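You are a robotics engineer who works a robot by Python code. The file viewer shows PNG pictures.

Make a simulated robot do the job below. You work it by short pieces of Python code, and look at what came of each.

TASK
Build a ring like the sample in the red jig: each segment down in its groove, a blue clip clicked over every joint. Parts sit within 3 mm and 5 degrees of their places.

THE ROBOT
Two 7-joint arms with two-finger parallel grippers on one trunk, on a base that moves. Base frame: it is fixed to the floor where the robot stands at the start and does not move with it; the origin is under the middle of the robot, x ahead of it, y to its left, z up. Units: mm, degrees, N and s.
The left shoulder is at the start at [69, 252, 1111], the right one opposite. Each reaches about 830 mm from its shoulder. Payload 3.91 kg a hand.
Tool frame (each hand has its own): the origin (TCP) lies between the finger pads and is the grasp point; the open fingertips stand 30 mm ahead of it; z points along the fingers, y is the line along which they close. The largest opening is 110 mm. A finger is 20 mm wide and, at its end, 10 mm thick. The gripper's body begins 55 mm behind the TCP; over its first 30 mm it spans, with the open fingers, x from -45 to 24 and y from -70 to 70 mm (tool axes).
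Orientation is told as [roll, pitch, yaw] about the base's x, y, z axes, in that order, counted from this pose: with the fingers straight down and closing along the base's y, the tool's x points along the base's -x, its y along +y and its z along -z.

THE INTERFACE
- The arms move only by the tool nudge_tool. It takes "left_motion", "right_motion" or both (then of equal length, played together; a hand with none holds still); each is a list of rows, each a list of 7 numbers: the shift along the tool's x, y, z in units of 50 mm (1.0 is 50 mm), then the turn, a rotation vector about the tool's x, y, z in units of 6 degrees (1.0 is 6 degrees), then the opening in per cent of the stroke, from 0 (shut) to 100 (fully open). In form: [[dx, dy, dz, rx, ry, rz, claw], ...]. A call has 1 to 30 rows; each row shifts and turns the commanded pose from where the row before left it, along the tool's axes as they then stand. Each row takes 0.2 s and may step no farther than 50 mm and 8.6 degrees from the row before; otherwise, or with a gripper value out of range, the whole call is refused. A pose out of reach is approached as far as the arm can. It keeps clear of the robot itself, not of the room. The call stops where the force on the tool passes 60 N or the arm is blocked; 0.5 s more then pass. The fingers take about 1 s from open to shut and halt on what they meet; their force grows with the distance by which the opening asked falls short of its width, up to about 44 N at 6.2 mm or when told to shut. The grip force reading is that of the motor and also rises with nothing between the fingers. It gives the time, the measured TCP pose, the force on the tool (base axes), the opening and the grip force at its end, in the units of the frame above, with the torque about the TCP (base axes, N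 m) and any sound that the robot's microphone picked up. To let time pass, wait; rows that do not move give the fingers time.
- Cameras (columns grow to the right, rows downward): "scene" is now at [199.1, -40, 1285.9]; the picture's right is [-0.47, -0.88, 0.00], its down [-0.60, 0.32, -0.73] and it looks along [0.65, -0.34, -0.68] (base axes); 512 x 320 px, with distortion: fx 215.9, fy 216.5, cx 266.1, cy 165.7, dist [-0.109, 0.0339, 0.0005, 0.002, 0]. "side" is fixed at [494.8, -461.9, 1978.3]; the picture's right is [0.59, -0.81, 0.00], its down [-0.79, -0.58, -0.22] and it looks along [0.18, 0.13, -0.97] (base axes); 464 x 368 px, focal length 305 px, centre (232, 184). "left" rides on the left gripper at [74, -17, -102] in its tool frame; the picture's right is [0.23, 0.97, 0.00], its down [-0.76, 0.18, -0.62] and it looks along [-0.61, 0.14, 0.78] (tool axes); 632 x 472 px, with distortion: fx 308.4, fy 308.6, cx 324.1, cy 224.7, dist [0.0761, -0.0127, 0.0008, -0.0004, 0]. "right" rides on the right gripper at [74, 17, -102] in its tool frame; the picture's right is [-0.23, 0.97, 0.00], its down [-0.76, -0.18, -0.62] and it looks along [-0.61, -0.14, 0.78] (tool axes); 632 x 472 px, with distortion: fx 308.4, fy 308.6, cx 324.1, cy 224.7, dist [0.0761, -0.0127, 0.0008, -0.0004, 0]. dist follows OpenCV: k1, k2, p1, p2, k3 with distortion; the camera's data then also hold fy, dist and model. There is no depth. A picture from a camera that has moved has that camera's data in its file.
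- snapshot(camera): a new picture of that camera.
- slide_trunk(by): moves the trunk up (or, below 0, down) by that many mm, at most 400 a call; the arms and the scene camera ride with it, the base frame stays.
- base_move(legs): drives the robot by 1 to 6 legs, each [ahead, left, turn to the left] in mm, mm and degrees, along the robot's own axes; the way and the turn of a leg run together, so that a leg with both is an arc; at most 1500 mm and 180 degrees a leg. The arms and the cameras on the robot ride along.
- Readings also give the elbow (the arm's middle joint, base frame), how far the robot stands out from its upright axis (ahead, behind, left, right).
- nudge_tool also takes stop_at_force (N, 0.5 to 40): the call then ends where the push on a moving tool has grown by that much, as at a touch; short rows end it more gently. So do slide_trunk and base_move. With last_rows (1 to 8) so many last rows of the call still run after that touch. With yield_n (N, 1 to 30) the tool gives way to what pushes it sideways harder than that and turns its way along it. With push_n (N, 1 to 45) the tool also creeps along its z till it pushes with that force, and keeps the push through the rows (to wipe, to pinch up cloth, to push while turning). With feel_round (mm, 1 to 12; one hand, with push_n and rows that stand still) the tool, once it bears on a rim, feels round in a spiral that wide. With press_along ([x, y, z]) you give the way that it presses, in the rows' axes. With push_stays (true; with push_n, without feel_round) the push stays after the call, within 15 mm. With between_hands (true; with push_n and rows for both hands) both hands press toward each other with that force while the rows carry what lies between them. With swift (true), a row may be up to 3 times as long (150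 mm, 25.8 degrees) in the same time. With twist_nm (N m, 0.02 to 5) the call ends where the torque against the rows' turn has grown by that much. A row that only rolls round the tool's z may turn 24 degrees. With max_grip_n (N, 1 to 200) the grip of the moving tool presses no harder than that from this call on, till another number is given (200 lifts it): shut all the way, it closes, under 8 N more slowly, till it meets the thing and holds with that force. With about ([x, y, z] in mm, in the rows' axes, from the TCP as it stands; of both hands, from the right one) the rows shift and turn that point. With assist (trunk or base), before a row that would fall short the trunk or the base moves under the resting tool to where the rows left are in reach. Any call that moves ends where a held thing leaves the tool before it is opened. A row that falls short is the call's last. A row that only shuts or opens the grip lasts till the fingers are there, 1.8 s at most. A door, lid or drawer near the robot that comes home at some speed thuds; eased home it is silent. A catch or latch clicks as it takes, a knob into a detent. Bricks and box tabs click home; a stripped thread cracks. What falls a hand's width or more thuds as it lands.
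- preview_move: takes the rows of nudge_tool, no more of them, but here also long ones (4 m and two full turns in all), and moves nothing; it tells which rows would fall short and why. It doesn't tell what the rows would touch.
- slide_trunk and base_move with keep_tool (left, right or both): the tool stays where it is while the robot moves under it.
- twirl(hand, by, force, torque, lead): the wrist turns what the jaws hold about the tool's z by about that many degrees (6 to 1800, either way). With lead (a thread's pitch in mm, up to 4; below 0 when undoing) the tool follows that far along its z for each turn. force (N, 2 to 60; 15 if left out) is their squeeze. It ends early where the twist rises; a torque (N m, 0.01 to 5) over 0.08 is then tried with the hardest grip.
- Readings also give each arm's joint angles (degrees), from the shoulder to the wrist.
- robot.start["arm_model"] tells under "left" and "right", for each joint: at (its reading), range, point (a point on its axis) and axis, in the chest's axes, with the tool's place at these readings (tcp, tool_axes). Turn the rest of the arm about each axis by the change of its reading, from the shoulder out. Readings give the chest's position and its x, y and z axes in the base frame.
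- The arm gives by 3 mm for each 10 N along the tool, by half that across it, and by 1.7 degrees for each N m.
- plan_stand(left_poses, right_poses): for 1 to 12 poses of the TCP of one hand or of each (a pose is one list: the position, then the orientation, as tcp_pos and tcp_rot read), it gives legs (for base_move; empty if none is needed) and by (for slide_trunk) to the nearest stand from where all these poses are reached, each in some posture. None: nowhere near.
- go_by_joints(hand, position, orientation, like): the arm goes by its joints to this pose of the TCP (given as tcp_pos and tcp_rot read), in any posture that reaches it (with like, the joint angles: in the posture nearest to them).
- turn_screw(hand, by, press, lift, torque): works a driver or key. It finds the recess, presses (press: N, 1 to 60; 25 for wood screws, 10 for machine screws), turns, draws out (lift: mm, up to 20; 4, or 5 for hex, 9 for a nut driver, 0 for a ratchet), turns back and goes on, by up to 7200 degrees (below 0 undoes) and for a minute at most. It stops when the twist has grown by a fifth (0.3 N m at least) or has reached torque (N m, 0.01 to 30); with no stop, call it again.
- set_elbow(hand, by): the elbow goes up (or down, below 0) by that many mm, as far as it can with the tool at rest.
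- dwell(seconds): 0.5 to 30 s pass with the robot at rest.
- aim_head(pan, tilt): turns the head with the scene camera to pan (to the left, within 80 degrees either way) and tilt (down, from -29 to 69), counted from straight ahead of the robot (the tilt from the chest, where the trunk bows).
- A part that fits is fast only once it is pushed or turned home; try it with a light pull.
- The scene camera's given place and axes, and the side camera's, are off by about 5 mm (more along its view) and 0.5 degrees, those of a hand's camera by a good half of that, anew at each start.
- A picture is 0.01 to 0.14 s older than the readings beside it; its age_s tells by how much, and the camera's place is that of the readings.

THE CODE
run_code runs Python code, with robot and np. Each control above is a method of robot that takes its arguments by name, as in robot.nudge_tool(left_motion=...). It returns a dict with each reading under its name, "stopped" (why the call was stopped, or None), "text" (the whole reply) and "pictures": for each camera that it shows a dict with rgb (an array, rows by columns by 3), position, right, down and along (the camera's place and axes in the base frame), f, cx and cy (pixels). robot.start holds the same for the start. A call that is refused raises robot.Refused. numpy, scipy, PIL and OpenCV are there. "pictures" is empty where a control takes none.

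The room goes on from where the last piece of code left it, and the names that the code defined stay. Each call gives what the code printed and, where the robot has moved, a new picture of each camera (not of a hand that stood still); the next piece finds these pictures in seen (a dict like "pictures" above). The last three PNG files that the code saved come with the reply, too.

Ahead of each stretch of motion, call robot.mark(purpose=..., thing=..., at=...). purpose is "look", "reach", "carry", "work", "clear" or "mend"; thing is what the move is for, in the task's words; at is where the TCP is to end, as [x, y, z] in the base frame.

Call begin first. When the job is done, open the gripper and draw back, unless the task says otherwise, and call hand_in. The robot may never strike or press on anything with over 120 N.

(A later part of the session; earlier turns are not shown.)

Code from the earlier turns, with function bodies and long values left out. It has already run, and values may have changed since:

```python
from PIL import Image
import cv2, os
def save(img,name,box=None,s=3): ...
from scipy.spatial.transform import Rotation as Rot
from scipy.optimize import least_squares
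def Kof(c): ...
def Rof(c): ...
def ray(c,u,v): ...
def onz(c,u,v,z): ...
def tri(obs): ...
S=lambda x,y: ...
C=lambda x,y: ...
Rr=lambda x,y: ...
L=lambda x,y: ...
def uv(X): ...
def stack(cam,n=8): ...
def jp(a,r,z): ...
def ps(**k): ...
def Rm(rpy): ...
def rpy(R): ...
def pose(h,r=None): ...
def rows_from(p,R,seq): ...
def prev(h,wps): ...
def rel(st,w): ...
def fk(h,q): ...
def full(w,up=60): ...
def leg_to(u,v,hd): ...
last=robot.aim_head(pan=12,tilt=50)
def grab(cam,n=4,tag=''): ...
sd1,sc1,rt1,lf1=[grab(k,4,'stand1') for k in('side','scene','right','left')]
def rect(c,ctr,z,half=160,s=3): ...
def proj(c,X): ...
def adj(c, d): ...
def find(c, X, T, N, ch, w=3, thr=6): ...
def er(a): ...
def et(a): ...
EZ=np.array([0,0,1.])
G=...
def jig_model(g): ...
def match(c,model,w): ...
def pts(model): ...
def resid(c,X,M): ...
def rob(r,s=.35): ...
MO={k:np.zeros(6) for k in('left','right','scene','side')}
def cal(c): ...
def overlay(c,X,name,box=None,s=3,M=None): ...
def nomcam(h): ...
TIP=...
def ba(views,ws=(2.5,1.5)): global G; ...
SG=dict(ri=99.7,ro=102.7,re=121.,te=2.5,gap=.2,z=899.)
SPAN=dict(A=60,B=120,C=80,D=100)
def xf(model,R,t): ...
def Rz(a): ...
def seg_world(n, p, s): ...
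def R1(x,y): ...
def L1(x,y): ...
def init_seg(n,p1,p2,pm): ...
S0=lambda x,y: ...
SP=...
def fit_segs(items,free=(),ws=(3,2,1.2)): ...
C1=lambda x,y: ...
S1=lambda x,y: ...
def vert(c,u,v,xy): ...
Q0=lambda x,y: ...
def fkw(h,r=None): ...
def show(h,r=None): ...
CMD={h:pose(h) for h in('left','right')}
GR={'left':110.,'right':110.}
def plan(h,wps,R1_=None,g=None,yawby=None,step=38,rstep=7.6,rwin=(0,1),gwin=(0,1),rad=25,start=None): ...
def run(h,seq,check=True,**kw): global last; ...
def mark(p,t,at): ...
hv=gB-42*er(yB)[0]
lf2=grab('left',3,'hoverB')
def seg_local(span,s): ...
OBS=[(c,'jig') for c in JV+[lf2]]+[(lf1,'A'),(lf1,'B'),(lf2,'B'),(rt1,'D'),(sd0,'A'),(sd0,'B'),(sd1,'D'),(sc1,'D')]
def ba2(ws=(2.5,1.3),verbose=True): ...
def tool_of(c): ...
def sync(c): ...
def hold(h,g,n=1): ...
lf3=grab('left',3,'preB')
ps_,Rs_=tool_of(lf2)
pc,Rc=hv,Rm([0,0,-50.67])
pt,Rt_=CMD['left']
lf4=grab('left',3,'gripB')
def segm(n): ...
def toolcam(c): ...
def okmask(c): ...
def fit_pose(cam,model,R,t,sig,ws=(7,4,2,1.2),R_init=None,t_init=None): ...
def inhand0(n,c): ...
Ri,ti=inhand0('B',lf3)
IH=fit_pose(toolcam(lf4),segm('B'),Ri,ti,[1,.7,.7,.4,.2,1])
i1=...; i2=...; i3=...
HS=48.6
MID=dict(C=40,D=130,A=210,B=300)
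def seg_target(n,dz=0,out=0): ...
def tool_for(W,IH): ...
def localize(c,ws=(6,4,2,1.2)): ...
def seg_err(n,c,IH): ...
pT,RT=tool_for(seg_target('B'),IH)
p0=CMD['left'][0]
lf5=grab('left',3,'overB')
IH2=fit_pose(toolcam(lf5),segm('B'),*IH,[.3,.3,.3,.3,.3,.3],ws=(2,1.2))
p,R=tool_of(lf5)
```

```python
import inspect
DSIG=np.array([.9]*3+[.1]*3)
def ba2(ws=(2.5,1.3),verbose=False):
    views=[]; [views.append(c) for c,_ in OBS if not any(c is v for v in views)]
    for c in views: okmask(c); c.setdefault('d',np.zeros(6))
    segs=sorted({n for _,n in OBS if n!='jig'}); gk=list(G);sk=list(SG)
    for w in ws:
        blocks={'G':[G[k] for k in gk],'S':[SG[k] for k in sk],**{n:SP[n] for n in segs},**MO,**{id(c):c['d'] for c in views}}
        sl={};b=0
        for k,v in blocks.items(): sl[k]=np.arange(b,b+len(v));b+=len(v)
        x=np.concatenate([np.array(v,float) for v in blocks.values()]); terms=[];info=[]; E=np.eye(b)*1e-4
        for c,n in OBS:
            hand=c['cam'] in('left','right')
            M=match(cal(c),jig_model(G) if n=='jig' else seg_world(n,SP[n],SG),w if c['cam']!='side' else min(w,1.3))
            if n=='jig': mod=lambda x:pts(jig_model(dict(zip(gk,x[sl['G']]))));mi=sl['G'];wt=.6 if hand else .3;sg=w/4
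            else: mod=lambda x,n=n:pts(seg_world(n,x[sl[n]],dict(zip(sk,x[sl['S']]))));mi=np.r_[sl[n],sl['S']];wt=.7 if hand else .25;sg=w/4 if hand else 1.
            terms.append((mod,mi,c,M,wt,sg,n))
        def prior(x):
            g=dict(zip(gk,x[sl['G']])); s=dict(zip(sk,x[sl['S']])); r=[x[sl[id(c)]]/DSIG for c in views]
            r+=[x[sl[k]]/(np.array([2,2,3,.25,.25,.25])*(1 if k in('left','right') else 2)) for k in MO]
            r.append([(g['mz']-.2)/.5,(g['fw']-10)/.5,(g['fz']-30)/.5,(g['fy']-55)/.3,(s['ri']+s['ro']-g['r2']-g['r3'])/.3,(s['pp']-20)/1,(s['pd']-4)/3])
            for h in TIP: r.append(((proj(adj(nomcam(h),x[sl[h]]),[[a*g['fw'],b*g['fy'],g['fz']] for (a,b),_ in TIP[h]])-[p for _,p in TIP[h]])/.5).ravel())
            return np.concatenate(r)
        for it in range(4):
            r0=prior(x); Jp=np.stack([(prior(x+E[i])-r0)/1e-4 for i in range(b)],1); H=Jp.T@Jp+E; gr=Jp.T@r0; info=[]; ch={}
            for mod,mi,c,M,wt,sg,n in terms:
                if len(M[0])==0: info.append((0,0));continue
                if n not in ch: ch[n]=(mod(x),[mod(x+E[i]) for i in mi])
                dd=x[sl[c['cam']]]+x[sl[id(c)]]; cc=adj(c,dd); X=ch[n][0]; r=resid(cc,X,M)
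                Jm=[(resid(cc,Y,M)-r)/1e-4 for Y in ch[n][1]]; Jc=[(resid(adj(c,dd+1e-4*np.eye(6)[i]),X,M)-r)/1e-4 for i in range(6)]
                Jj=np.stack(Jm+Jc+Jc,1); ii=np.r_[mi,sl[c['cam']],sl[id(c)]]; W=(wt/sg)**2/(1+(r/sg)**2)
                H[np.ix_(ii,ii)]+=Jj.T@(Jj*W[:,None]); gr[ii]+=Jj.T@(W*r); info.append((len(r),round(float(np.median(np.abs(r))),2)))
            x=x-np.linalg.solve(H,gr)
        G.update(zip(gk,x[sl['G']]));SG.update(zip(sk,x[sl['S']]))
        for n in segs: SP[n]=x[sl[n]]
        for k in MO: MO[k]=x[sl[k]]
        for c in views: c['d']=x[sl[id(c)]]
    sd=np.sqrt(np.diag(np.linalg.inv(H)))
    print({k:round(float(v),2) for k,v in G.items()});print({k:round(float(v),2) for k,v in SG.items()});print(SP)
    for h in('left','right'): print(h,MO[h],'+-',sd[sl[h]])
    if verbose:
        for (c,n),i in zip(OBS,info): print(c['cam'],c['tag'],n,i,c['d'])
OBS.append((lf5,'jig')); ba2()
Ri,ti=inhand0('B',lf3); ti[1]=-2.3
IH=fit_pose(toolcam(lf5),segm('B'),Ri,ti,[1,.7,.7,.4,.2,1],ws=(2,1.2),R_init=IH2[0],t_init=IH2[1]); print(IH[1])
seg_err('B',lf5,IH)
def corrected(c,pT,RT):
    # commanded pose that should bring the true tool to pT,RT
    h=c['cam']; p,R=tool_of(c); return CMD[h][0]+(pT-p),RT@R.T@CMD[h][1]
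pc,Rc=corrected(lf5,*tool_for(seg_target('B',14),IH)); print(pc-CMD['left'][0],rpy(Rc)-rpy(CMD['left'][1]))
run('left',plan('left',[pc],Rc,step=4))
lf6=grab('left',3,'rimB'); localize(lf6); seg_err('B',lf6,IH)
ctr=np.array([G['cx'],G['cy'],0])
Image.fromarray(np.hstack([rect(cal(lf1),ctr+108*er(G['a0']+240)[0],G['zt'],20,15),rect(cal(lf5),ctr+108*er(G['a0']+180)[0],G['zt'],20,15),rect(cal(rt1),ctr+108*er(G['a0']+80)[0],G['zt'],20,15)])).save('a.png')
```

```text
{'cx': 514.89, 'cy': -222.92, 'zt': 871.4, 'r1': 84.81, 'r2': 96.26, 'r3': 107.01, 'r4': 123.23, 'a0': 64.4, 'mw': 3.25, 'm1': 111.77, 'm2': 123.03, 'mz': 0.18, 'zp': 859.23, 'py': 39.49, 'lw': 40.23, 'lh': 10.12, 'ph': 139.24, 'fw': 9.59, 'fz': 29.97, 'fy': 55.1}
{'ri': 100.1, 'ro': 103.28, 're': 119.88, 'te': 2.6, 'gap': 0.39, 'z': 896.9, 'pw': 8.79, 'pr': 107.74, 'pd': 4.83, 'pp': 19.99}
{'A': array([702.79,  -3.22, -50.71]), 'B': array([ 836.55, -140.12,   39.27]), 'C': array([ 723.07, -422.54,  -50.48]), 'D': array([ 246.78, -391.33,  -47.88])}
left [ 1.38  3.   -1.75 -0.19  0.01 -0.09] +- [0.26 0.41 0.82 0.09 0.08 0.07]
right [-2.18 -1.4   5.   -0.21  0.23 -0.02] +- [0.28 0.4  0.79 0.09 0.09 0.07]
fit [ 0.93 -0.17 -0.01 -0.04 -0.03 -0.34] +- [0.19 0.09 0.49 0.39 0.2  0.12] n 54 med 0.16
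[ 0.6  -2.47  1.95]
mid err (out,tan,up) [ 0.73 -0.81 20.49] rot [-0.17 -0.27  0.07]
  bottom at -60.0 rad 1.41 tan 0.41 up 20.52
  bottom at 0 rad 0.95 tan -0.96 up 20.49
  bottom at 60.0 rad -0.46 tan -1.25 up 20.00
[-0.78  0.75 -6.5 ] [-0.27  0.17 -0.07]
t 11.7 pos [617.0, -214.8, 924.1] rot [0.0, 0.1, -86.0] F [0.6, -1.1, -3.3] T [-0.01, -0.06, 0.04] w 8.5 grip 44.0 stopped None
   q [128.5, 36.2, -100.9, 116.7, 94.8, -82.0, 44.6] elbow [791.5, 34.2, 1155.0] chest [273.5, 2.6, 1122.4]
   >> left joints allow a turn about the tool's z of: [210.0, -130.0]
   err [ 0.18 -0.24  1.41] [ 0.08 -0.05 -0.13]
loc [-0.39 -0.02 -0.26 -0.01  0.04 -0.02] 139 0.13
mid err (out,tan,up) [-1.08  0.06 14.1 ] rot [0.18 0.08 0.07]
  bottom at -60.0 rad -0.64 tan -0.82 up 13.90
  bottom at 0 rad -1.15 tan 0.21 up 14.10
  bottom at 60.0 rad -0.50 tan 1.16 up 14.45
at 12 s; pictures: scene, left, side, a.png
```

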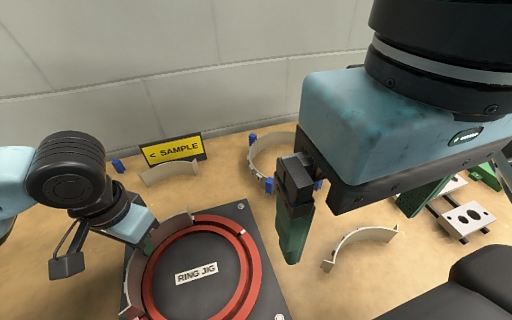

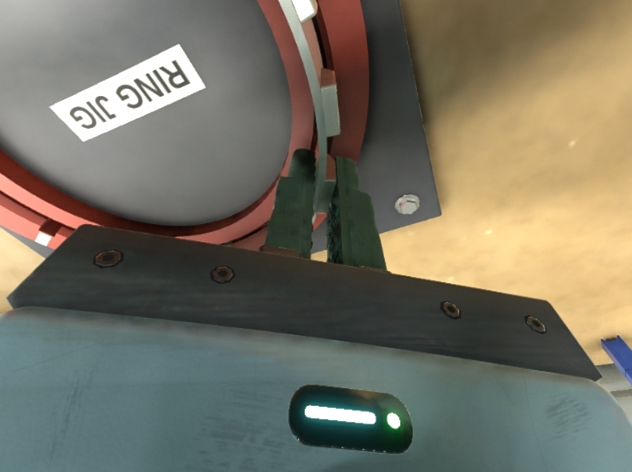

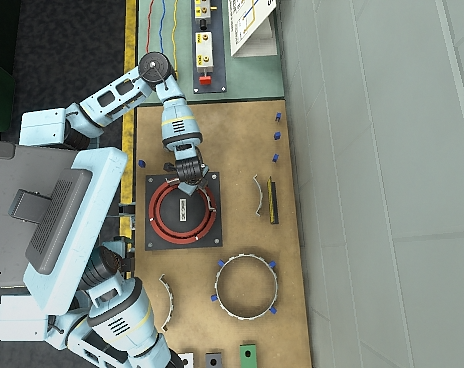

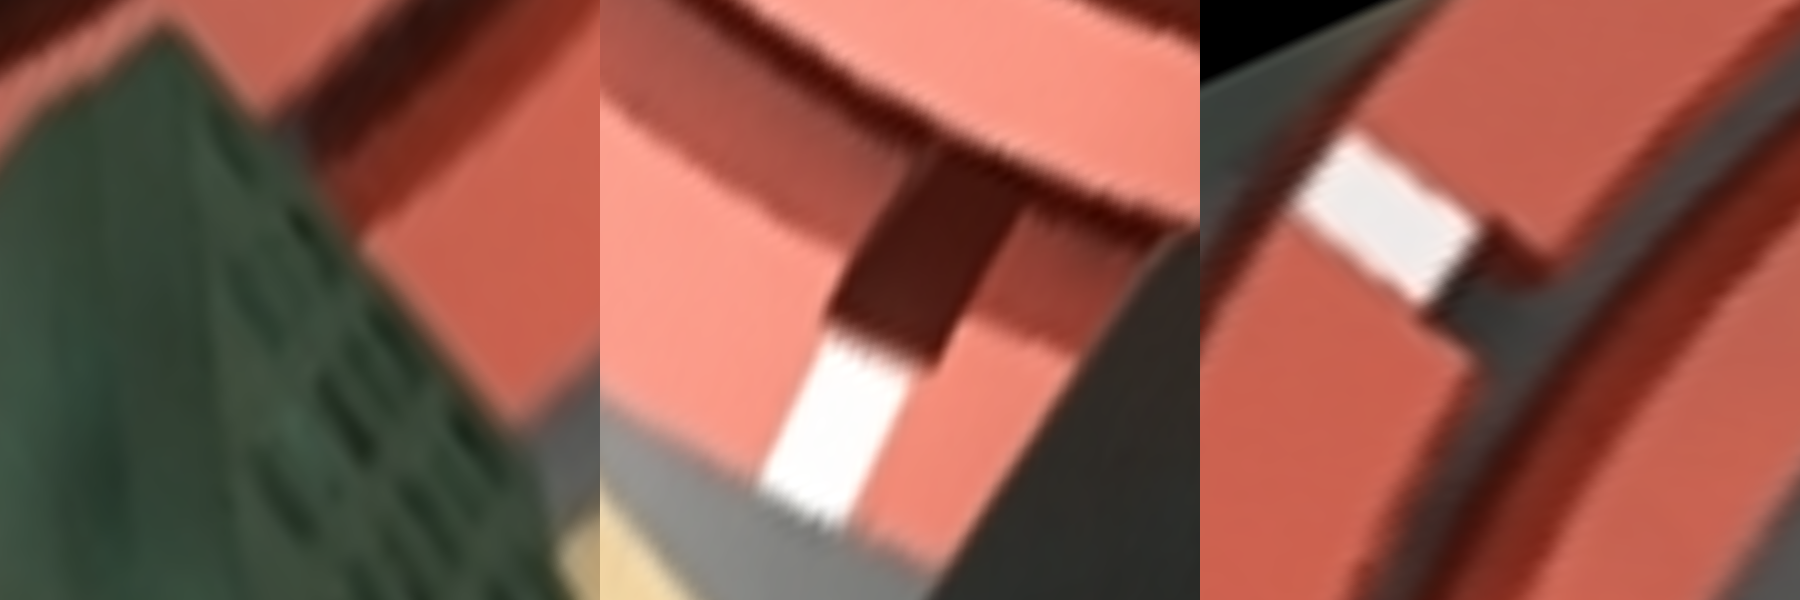

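```python
pc=CMD['left'][0]+.6*er(G['a0']+300)[0]+[0,0,-17]
print(pc)
run('left',plan('left',[pc],step=3),stop_at_force=8)
lf7=grab('left',3,'downB'); localize(lf7)
IH2=fit_pose(toolcam(lf7),segm('B'),*IH,[.3,.3,.3,.3,.3,.3],ws=(3,2,1.2)); seg_err('B',lf7,IH2)
```

```text
[ 617.41 -214.52  905.69]
t 13.7 pos [616.9, -215.6, 912.1] rot [0.0, 0.0, -86.0] F [0.4, 0.0, -2.7] T [-0.13, -0.07, 0.0] w 8.5 grip 43.9 stopped stopped in row 7 (left hand): the force on the tool changed by as much as was asked; the commanded pose now lies on the row's line, as far along as the tool got
   q [127.2, 36.3, -101.4, 116.8, 93.1, -81.2, 44.8] elbow [791.8, 35.0, 1146.2] chest [273.3, 2.7, 1122.4]
   >> left joints allow a turn about the tool's z of: [210.0, -130.0]
   >> stopped in row 7 (left hand): the force on the tool changed by as much as was asked; the commanded pose now lies on the row's line, as far along as the tool got
loc [ 0.43 -0.15  0.54 -0.02  0.11  0.04] 126 0.2
fit [-0.19  0.01 -0.05 -0.05 -0.02  0.01] +- [0.13 0.08 0.25 0.3  0.28 0.11] n 59 med 0.21
mid err (out,tan,up) [-0.59  0.16  2.39] rot [0.03 0.05 0.03]
  bottom at -60.0 rad -0.44 tan -0.42 up 2.38
  bottom at 0 rad -0.63 tan 0.19 up 2.39
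  bottom at 60.0 rad -0.19 tan 0.66 up 2.48
at 14 s; pictures: scene, left, side
```

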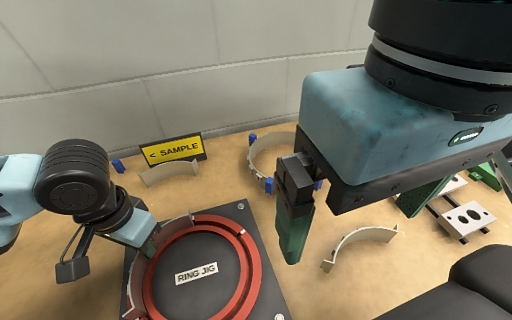

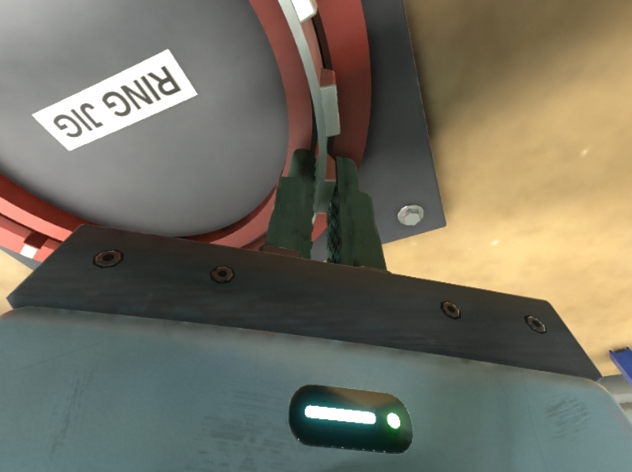

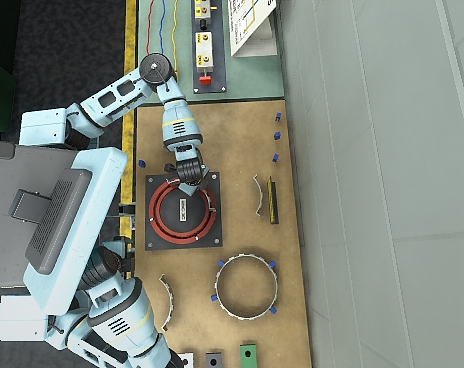

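```python
CMD['left']=(np.array([617.25,-214.53,911.]),Rc)
def run(h,seq,check=True,**kw):
    global last
    for i in range(0,len(seq),30):
        part=seq[i:i+30]; rows=rows_from(*CMD[h],part)
        if check:
            t=robot.preview_move(**{h+'_motion':rows})['text']
            if 'every row' not in t: raise Exception(t)
        last=robot.nudge_tool(**{h+'_motion':rows},**kw); GR[h]=part[-1][2]
        p,R=pose(h)
        if any(k in kw for k in('push_n','yield_n')): CMD[h]=(p,R); show(h); return last
        if last['stopped']:
            W=[CMD[h][0]]+[s[0] for s in part]; cand=[(W[k]+(W[k+1]-W[k])*t,part[k][1]) for k in range(len(part)) for t in np.linspace(0,1,21)]
            CMD[h]=min(cand,key=lambda c:np.linalg.norm(c[0]-p)); show(h); return last
        CMD[h]=part[-1][:2]
    show(h); print('   err',p-CMD[h][0],(rpy(R)-rpy(CMD[h][1])+180)%360-180); return last
mark('work','120-degree segment',CMD['left'][0]+[0,0,-2])
sq=plan('left',[CMD['left'][0]+[0,0,-4]],step=4)
run('left',sq+sq[-1:]*2)
lf8=grab('left',3,'pressB'); localize(lf8)
IH2=fit_pose(toolcam(lf8),segm('B'),*IH,[.3,.3,.3,.3,.3,.3],ws=(3,2,1.2)); seg_err('B',lf8,IH2)
sc2=grab('scene',3,'B');save(sc2['rgb'],'a.png',(100,190,280,320),8)
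```

```text
t 14.7 pos [616.8, -215.7, 912.1] rot [0.1, -0.1, -85.9] F [3.8, 1.9, 7.1] T [-0.08, -0.13, -0.01] w 8.5 grip 43.7 stopped None
   q [127.1, 36.1, -101.4, 116.8, 92.9, -81.2, 44.9] elbow [792.6, 31.0, 1148.0] chest [273.3, 3.2, 1122.5]
   >> left_mean force: [3.12, 2.48, 6.79]
   >> right_mean force: [0.28, -0.16, -0.09]
   >> left joints allow a turn about the tool's z of: [210.0, -130.0]
   err [-0.45 -1.17  5.1 ] [ 0.18 -0.25 -0.03]
loc [-0.12 -0.9   0.13  0.02  0.07  0.01] 127 0.18
fit [-0.17  0.03 -0.06 -0.05 -0.03 -0.  ] +- [0.14 0.08 0.25 0.3  0.28 0.11] n 59 med 0.22
mid err (out,tan,up) [-0.74  0.12  2.4 ] rot [-0.06 -0.09  0.09]
  bottom at -60.0 rad -0.26 tan -0.46 up 2.40
  bottom at 0 rad -0.66 tan 0.07 up 2.40
  bottom at 60.0 rad -0.40 tan 0.69 up 2.23
at 15 s; pictures: scene, side, a.png
```

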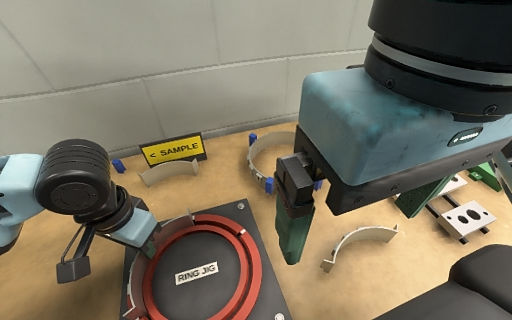

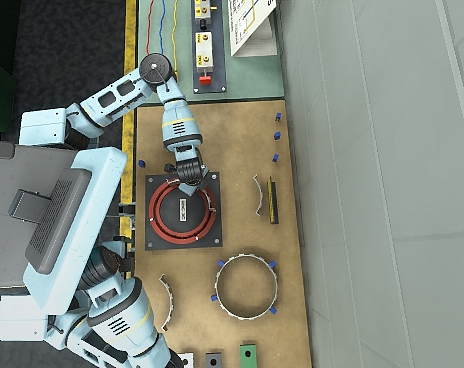

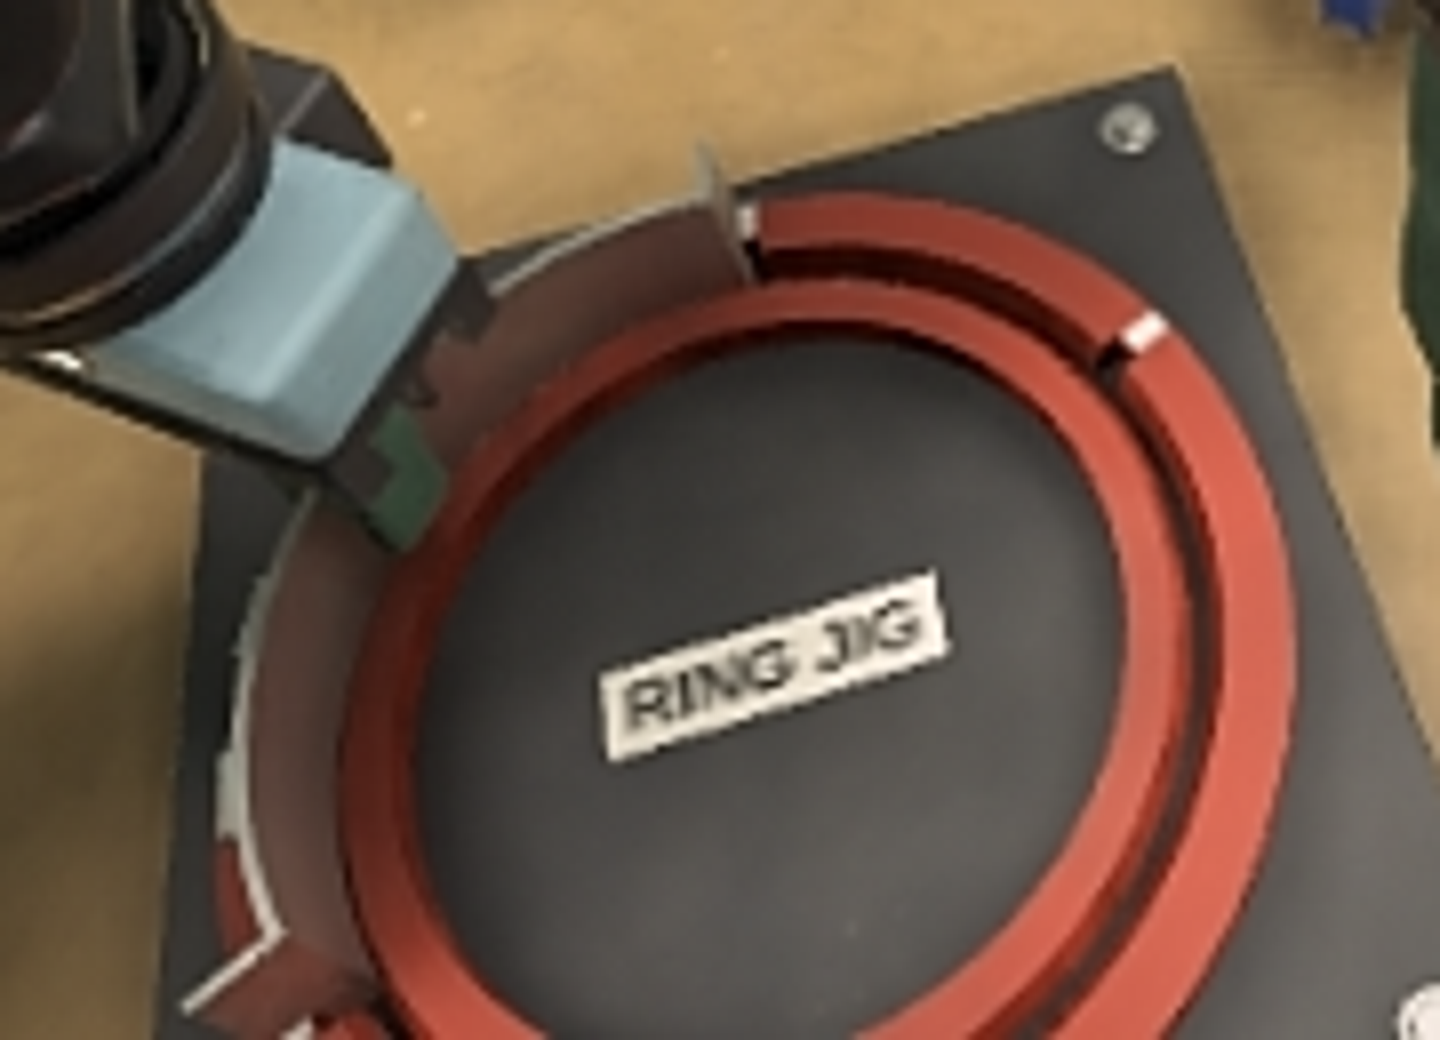

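```python
def grip_pose(n,b,flip=False,dz=4):
    ctr=np.array([*SP[n][:2],SG['z']+dz])-101.2*er(SP[n][2])[0]
    return ctr+103.65*er(SP[n][2]+b)[0],SP[n][2]+b+(90 if flip else -90)
p0,Rc=CMD['left']
mark('clear','120-degree segment',p0+[0,0,60])
run('left',[(p0+[0,0,3],Rc,0),(p0+[0,0,4],Rc,28),(p0+[0,0,4],Rc,28)]+[(p0+[0,0,z],Rc,28) for z in(12,30,50)])
gA,yA=grip_pose('A',10)
mark('reach','60-degree segment',gA)
hv=gA+[0,0,66]
run('left',plan('left',[p0+[0,0,78],hv],Rm([0,0,yA]),g=60,rwin=(.05,1)))
lf9=grab('left',3,'hoverA'); print(SP['A'])
fit_segs([('A',[lf9])],ws=(5,3,1.3))
overlay(cal(lf9),pts(seg_world('A',SP['A'],SG)),'a.png',(150,0,500,280),4.5)
sc2=grab('scene',3,'B'); localize(sc2,(2,1.2))
overlay(cal(sc2),pts(xf(segm('B'),*seg_target('B',2.4))),'b.png',(100,190,280,320),8)
```

```text
t 16.6 pos [616.5, -215.1, 958.0] rot [-0.4, -0.4, -85.9] F [0.6, 0.0, -0.1] T [0.01, -0.01, -0.02] w 28.5 grip 0.0 stopped None
   q [130.7, 36.9, -97.2, 116.5, 98.6, -85.3, 43.8] elbow [793.4, 40.9, 1166.8] chest [273.3, 2.6, 1122.4]
   >> left joints allow a turn about the tool's z of: [210.0, -130.0]
   err [-0.75 -0.57  1.  ] [-0.32 -0.55 -0.03]
t 18.8 pos [715.6, 7.9, 967.4] rot [0.1, -0.1, -130.7] F [-0.3, 0.4, 0.1] T [0.0, 0.01, -0.01] w 60.4 grip 0.1 stopped None
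   q [131.2, 85.5, -92.1, 139.9, 98.4, -95.7, -24.8] elbow [772.9, 313.1, 1123.8] chest [273.4, 2.4, 1122.0]
   >> left joints allow a turn about the tool's z of: [140.0, -190.0]
   err [-1.68  0.4   0.5 ] [ 0.1  -0.1   0.01]
[702.79  -3.22 -50.71]
{'A': array([699.05,  -3.64, -50.77])} {'ri': 100.1, 'ro': 103.28, 're': 119.88, 'te': 2.6, 'gap': 0.39, 'z': 896.9, 'pw': 8.79, 'pr': 107.74, 'pd': 4.83, 'pp': 19.99} [(134, 0.17)]
loc [ 0.17 -0.32 -0.02 -0.03 -0.    0.01] 341 0.11
at 19 s; pictures: scene, left, side, a.png, b.png
```

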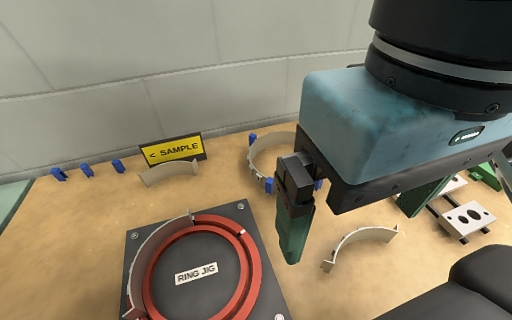

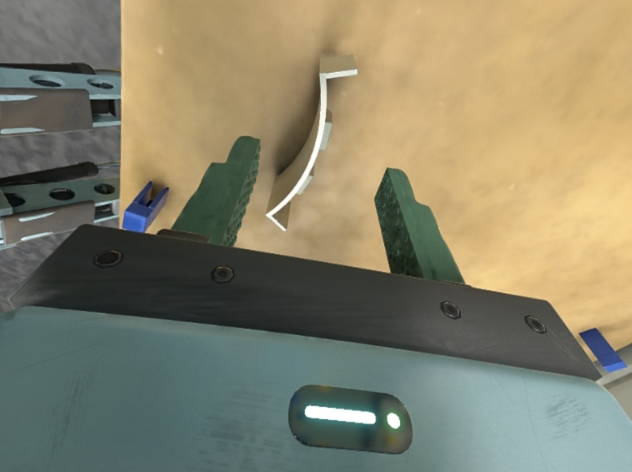

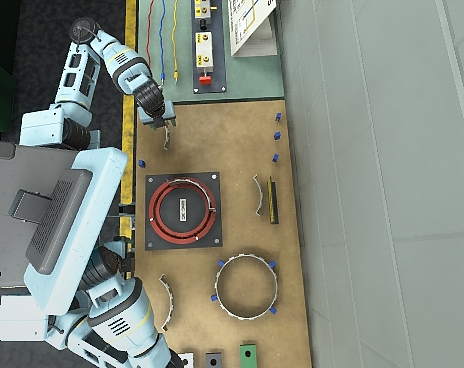

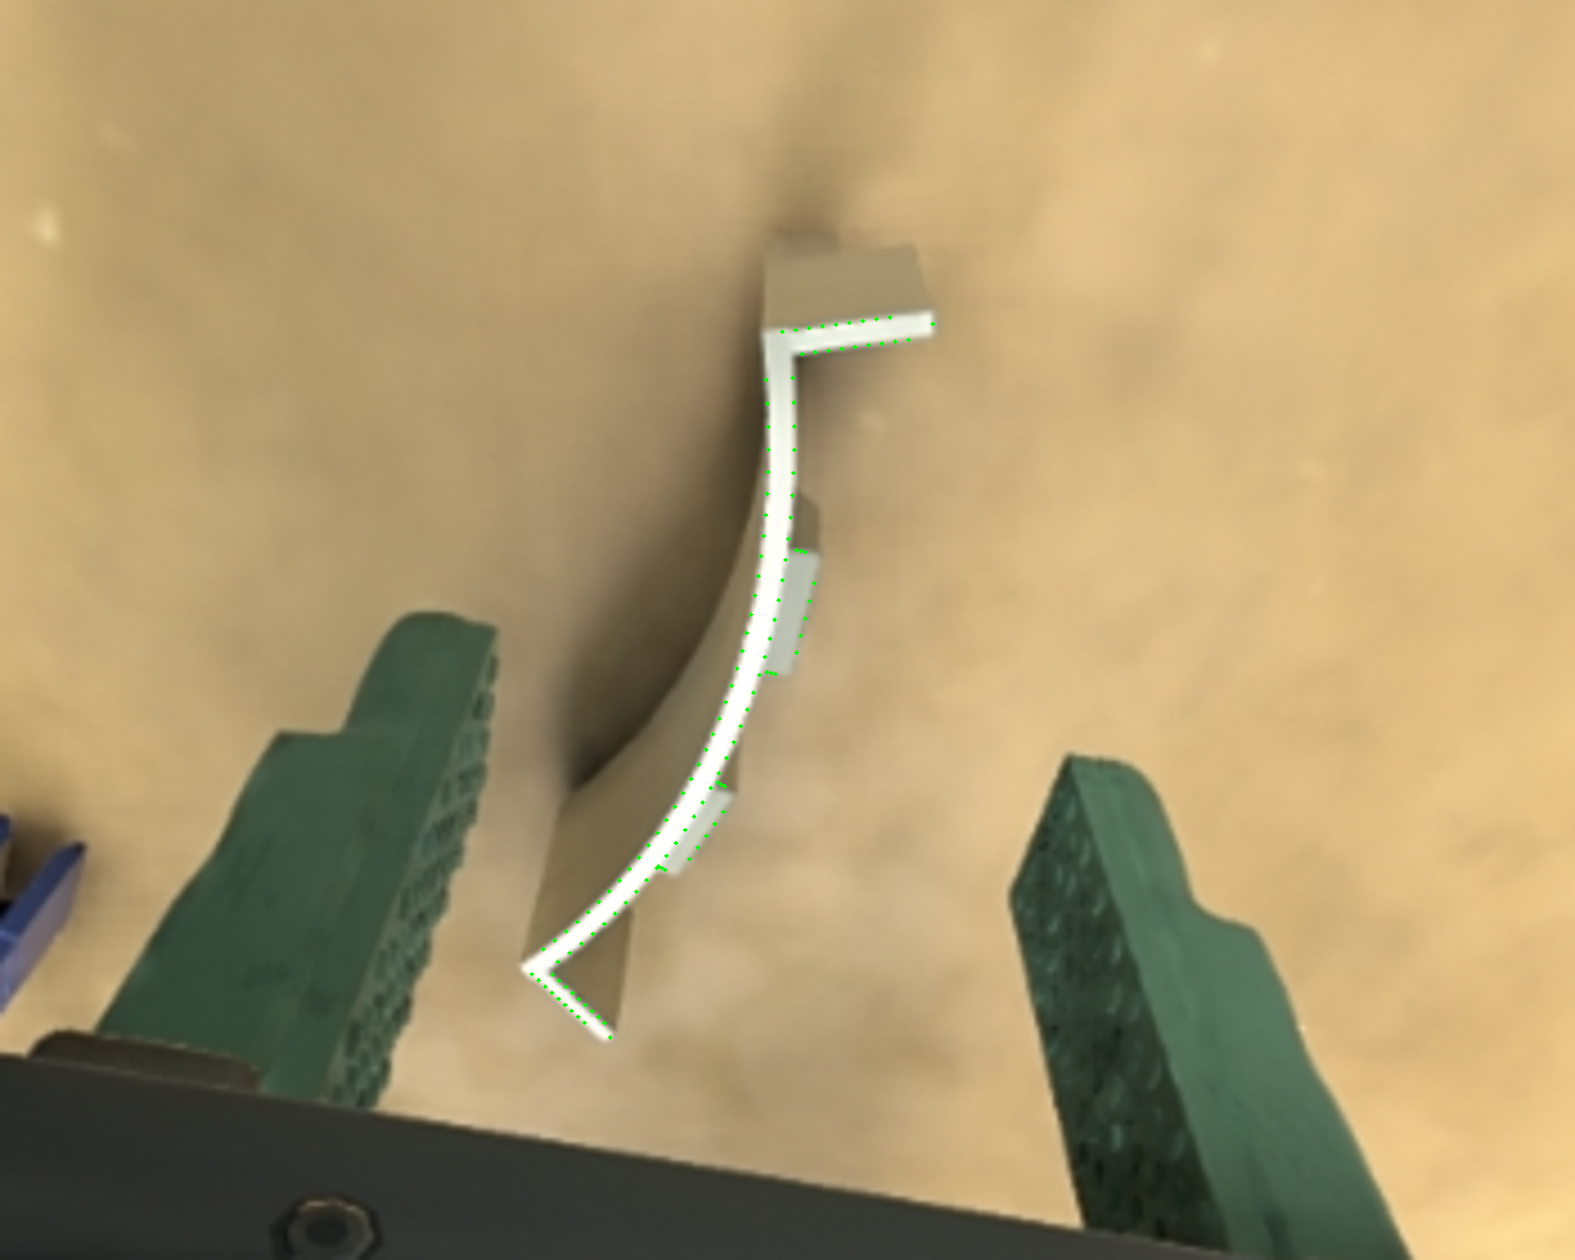

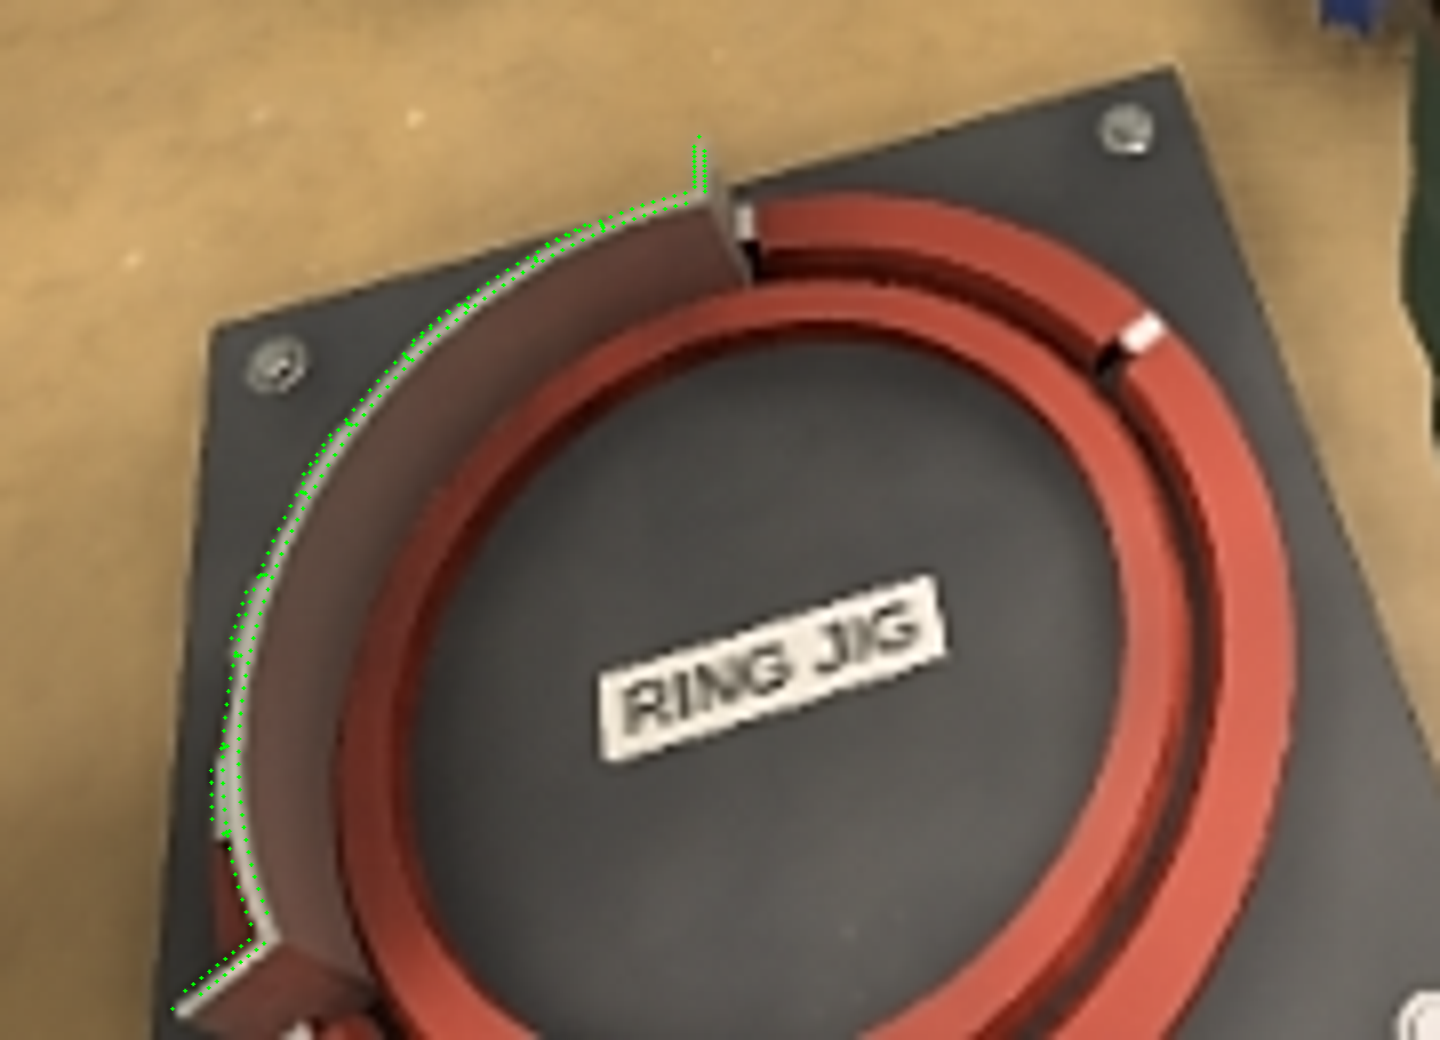

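```python
spA=SP['A'].copy(); SP['A']=np.array([702.79,-3.22,-50.71]); lf9['d']=np.r_[Rof(lf9)@np.r_[SP['A'][:2]-spA[:2],0],0,0,0]
OBS+= [(lf9,'A'),(lf6,'jig'),(lf7,'jig')]; ba2(verbose=True)
p,R=tool_of(lf9); print(p,rpy(R),CMD['left'][0],fkw('left')[0])
save(lf9['rgb'],'a.png',(110,170,180,240),14)
```

```text
{'cx': 514.5, 'cy': -222.62, 'zt': 872.19, 'r1': 84.77, 'r2': 96.16, 'r3': 106.98, 'r4': 123.1, 'a0': 64.42, 'mw': 3.22, 'm1': 111.63, 'm2': 122.96, 'mz': 0.17, 'zp': 860.17, 'py': 39.57, 'lw': 40.12, 'lh': 10.1, 'ph': 139.2, 'fw': 9.64, 'fz': 30.01, 'fy': 55.36}
{'ri': 100.0, 'ro': 103.2, 're': 119.68, 'te': 2.53, 'gap': 0.53, 'z': 898.23, 'pw': 8.78, 'pr': 107.55, 'pd': 4.74, 'pp': 19.97}
{'A': array([701.78,  -3.16, -50.68]), 'B': array([ 835.6 , -139.47,   39.36]), 'C': array([ 723.07, -422.54,  -50.48]), 'D': array([ 246.75, -390.76,  -47.85])}
left [ 1.12  2.95 -2.59 -0.25  0.11 -0.1 ] +- [0.22 0.39 0.75 0.08 0.06 0.06]
right [-2.21 -1.33  4.36 -0.22  0.24 -0.03] +- [0.28 0.4  0.75 0.09 0.09 0.07]
side start jig (536, 0.11) [ 0.02 -0.01 -0.03 -0.   -0.   -0.  ]
scene stand1 jig (409, 0.09) [ 0.12  0.    0.12 -0.01 -0.01 -0.02]
right start jig (461, 0.09) [-0.09 -0.21  0.33 -0.01 -0.01  0.08]
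right stand1 jig (407, 0.1) [-0.7  -0.81  0.52  0.01  0.02  0.  ]
left start jig (51, 0.08) [-0.1  -0.22 -0.12  0.03 -0.01  0.01]
left stand1 jig (260, 0.08) [ 0.91  0.05  0.73 -0.01 -0.03 -0.03]
left hoverB jig (8, 0.07) [-0.73  0.1  -0.68 -0.02 -0.06 -0.04]
left stand1 A (46, 0.1) [ 0.91  0.05  0.73 -0.01 -0.03 -0.03]
left stand1 B (103, 0.11) [ 0.91  0.05  0.73 -0.01 -0.03 -0.03]
left hoverB B (229, 0.07) [-0.73  0.1  -0.68 -0.02 -0.06 -0.04]
right stand1 D (192, 0.08) [-0.7  -0.81  0.52  0.01  0.02  0.  ]
side start A (131, 0.33) [ 0.02 -0.01 -0.03 -0.   -0.   -0.  ]
side start B (238, 0.32) [ 0.02 -0.01 -0.03 -0.   -0.   -0.  ]
side stand1 D (190, 0.24) [ 0.01  0.01 -0.   -0.    0.   -0.  ]
scene stand1 D (194, 0.17) [ 0.12  0.    0.12 -0.01 -0.01 -0.02]
left preB B (72, 0.14) [ 0.25  0.39 -1.42  0.01  0.04 -0.05]
left overB jig (146, 0.11) [-0.34  0.27 -0.6  -0.02 -0.02  0.06]
left hoverA A (134, 0.11) [ 1.7  -0.81 -0.09  0.04  0.09  0.01]
left rimB jig (140, 0.12) [-0.59  0.   -0.34  0.   -0.01 -0.03]
left downB jig (126, 0.14) [ 0.25 -0.17  0.47 -0.02  0.06  0.02]
[716.21   7.99 968.2 ] [   0.05   -0.01 -130.69] [717.28   7.5  966.9 ] [716.25   9.21 968.76]
at 19 s; pictures: a.png
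```

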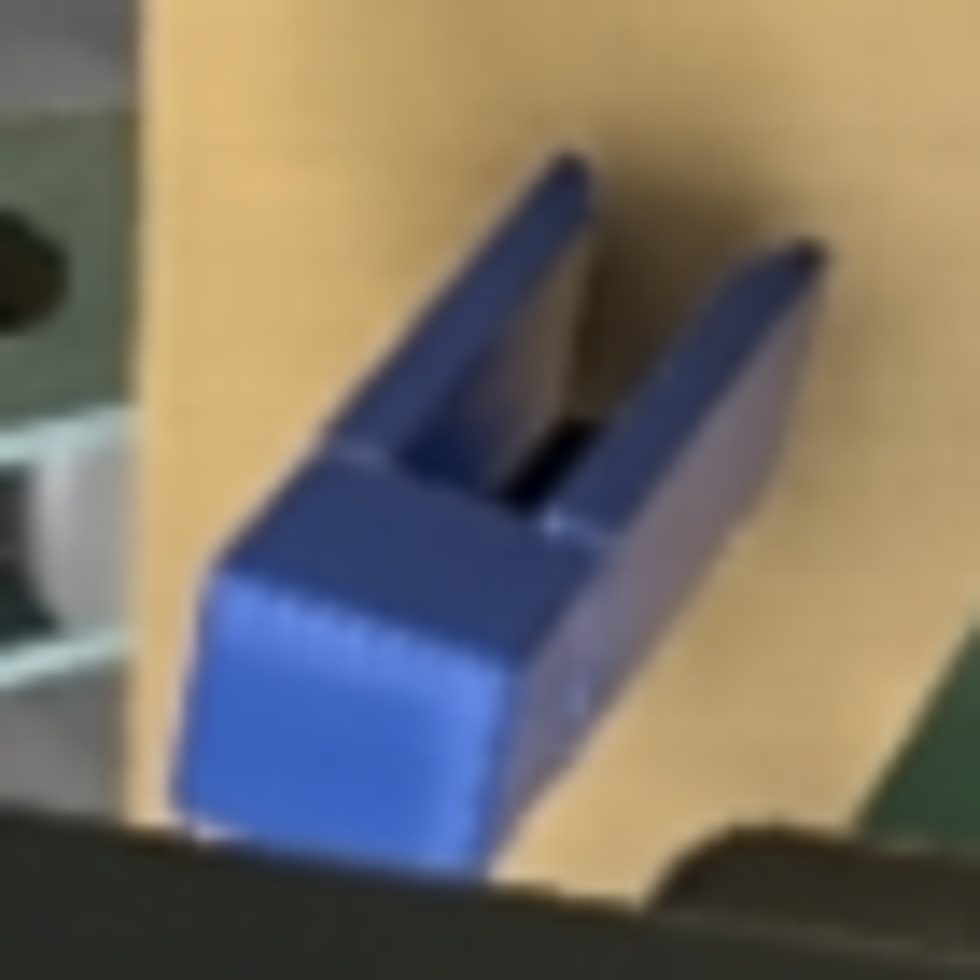

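```python
HS=50.
gA,yA=grip_pose('A',10); print(gA,yA)
mark('reach','60-degree segment',gA)
run('left',plan('left',[gA+[.7,-.2,0]],Rm([0,0,yA]),g=26,step=24,gwin=(0,.6)))
lf10=grab('left',3,'preA')
Ri,ti=inhand0('A',lf10); pre=fit_pose(toolcam(lf10),segm('A'),Ri,ti,[1.5,1.5,1.5,.15,.15,.2],ws=(8,5,3,1.3))
print('pad centre in tool',pre[0]@(103.65*er(10)[0]-[101.2,0,0])+pre[1])
assert np.linalg.norm((pre[0]@(103.65*er(10)[0]-[101.2,0,0])+pre[1])[:2])<3
run('left',hold('left',0,1))
lf11=grab('left',3,'gripA')
IH=fit_pose(toolcam(lf11),segm('A'),*pre,[1,1.5,.7,.4,.25,1]); print('pad centre in tool',IH[0]@(103.65*er(10)[0]-[101.2,0,0])+IH[1])
overlay(toolcam(lf11),pts(xf(segm('A'),*IH)),'a.png',(220,40,440,280),5)
```

```text
[716.26   7.56 902.23] -130.68393018865154
t 20.0 pos [716.5, 8.1, 903.1] rot [0.2, -0.2, -130.7] F [-0.1, 0.2, -0.3] T [-0.03, -0.01, 0.02] w 25.7 grip 0.0 stopped None
   q [121.9, 85.7, -97.4, 140.2, 86.8, -86.9, -25.1] elbow [771.8, 310.9, 1113.6] chest [273.4, 2.6, 1122.0]
   >> left joints allow a turn about the tool's z of: [140.0, -190.0]
   err [-0.46  0.74  0.87] [ 0.2  -0.2  -0.02]
fit [-0.66 -0.6  -1.58  0.01 -0.03  0.03] +- [0.21 0.08 0.43 0.15 0.15 0.11] n 85 med 0.14
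pad centre in tool [ 0.38 -1.22  4.2 ]
t 20.6 pos [716.5, 8.2, 903.3] rot [0.2, -0.1, -130.7] F [-0.3, -0.1, 0.1] T [-0.01, 0.02, 0.02] w 8.4 grip 43.7 stopped None
   q [121.9, 85.8, -97.4, 140.3, 86.8, -86.9, -25.1] elbow [771.8, 310.9, 1113.6] chest [273.3, 2.6, 1122.0]
   >> left_mean force: [0.3, -0.13, 0.47]
   >> right_mean force: [0.2, -0.51, 0.18]
   >> left joints allow a turn about the tool's z of: [140.0, -190.0]
   err [-0.46  0.84  1.07] [ 0.2  -0.1  -0.02]
fit [-0.12  1.    0.25 -0.04  0.02  0.07] +- [0.25 0.17 0.55 0.39 0.24 0.26] n 46 med 0.13
pad centre in tool [ 0.26 -0.21  4.44]
at 21 s; pictures: scene, left, side, a.png
```

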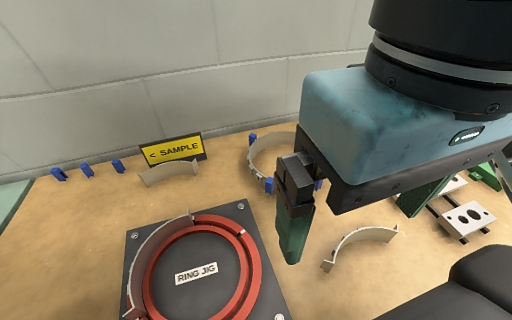

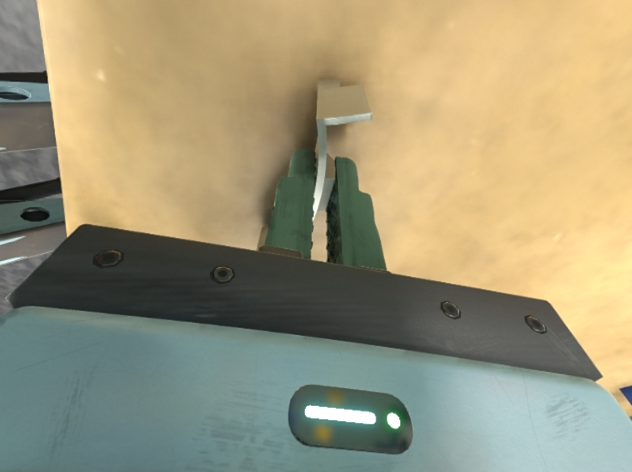

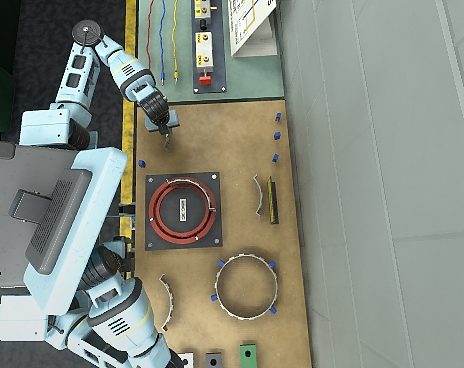

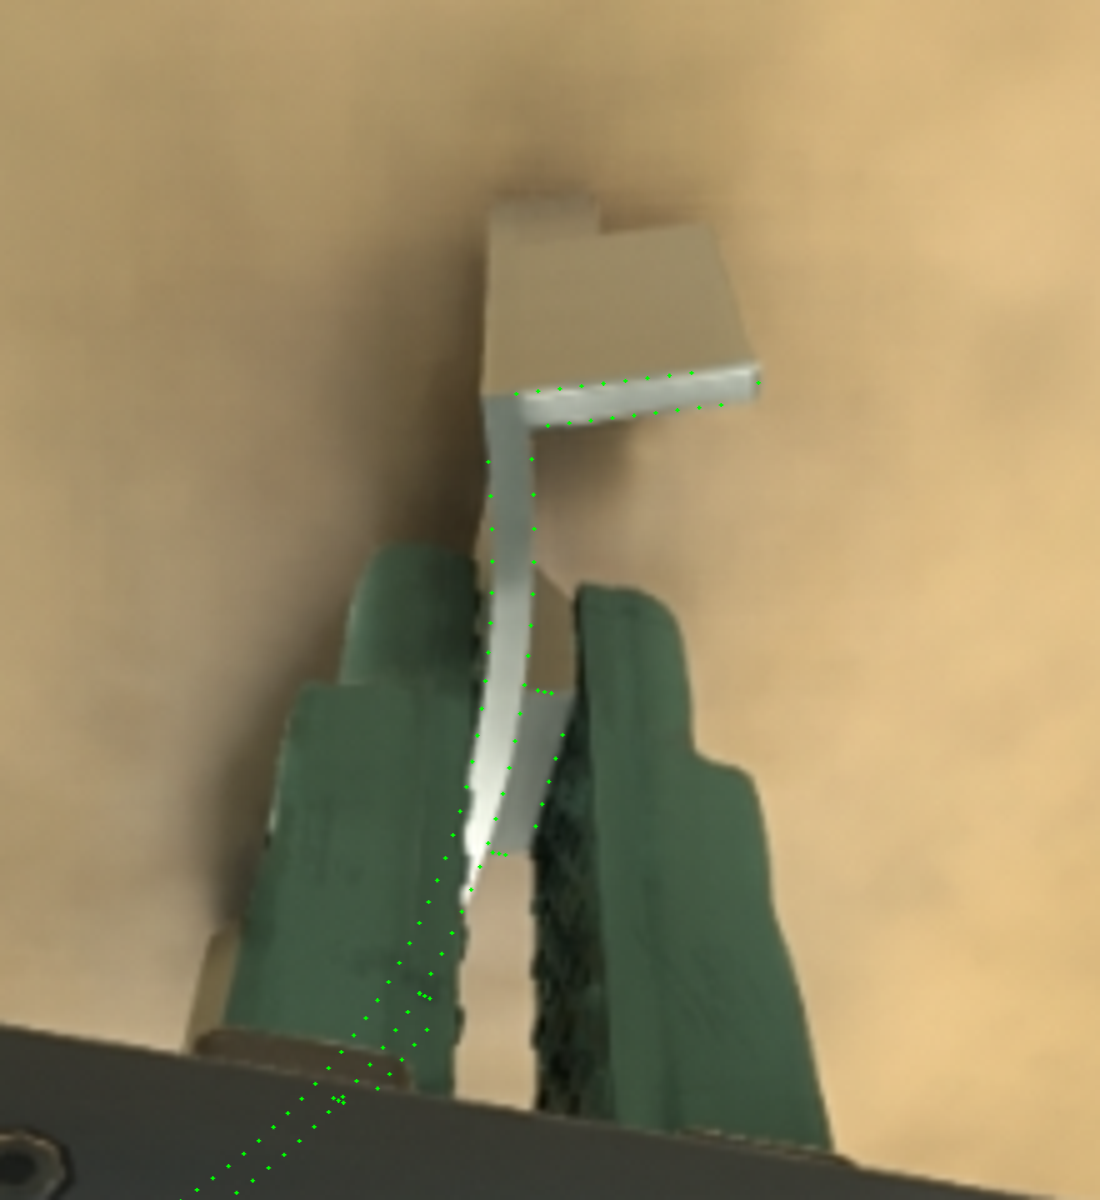

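```python
pT,RT=tool_for(seg_target('A'),IH); print(pT,rpy(RT))
mark('carry','60-degree segment',pT)
p0=CMD['left'][0]; off=-et(G['a0']+240)[0]
up=p0.copy();up[2]=992; ov=pT+6*off;ov[2]=992
run('left',plan('left',[up,ov,pT+3.5*off+[0,0,19]],RT,step=32,rwin=(.12,.8)))
lf12=grab('left',3,'overA')
M=localize(lf12)
IH2=fit_pose(toolcam(lf12),segm('A'),*IH,[.3,.3,.3,.3,.3,.3],ws=(2,1.2))
seg_err('A',lf12,IH2)
def placed_err(n,W):
    Rw,tw=W; Rt_,tt=seg_target(n)
    print(n,'mid err (out,tan,up)',Rt_.T@(tw-tt),'rot',Rot.from_matrix(Rt_.T@Rw).as_rotvec(degrees=True))
    for b in(-SPAN[n]/2,0,SPAN[n]/2):
        l=101.5*er(b)[0]-[101.2,0,0]; e=(Rw@l+tw)-(Rt_@l+tt); a=G['a0']+MID[n]+b
        print('  top at',b,'rad %.2f tan %.2f up %.2f'%(e@er(a)[0],e@et(a)[0],e[2]))
WB=fit_pose(cal(lf12),segm('B'),*seg_target('B'),[.7,.7,.5,.1,.1,.4],ws=(3,2,1.2)); placed_err('B',WB)
p,R=tool_of(lf12)
overlay(cal(lf12),np.vstack([pts(jig_model(G)),pts(xf(segm('A'),R@IH2[0],p+R@IH2[1])),pts(xf(segm('B'),*WB))]),'a.png',(150,0,450,200),6)
```

```text
[ 540.12 -323.27  914.62] [  -0.04   -0.16 -165.54]
t 24.5 pos [538.0, -324.3, 936.4] rot [0.0, 0.0, -165.5] F [0.7, 0.2, -1.7] T [0.0, -0.03, 0.04] w 8.3 grip 44.4 stopped None
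   q [126.0, 13.2, -96.4, 95.4, 96.6, -84.7, -32.8] elbow [723.6, -79.9, 1151.9] chest [272.6, 1.5, 1122.5]
   >> left joints allow a turn about the tool's z of: [140.0, -240.0]
   err [0.77 0.95 2.78] [0.04 0.16 0.04]
loc [ 0.7  -0.75 -0.66 -0.06 -0.03 -0.04] 148 0.11
fit [ 0.15  0.06 -0.05 -0.04 -0.08 -0.07] +- [0.14 0.12 0.25 0.29 0.27 0.18] n 46 med 0.2
mid err (out,tan,up) [ 2.6  -2.12 21.55] rot [ 0.14 -0.02  0.18]
  bottom at -30.0 rad 3.43 tan -0.37 up 21.42
  bottom at 0 rad 2.62 tan -2.00 up 21.55
  bottom at 30.0 rad 1.11 tan -3.00 up 21.66
fit [-0.37  0.56  0.04 -0.    0.    0.05] +- [0.37 0.14 0.49 0.1  0.1  0.24] n 36 med 0.14
B mid err (out,tan,up) [-0.32  0.58  0.04] rot [-0.    0.    0.05]
  top at -60.0 rad -0.59 tan 0.05 up 0.04
  top at 0 rad -0.32 tan 0.58 up 0.04
  top at 60.0 rad 0.27 tan 0.61 up 0.04
at 24 s; pictures: scene, left, side, a.png
```

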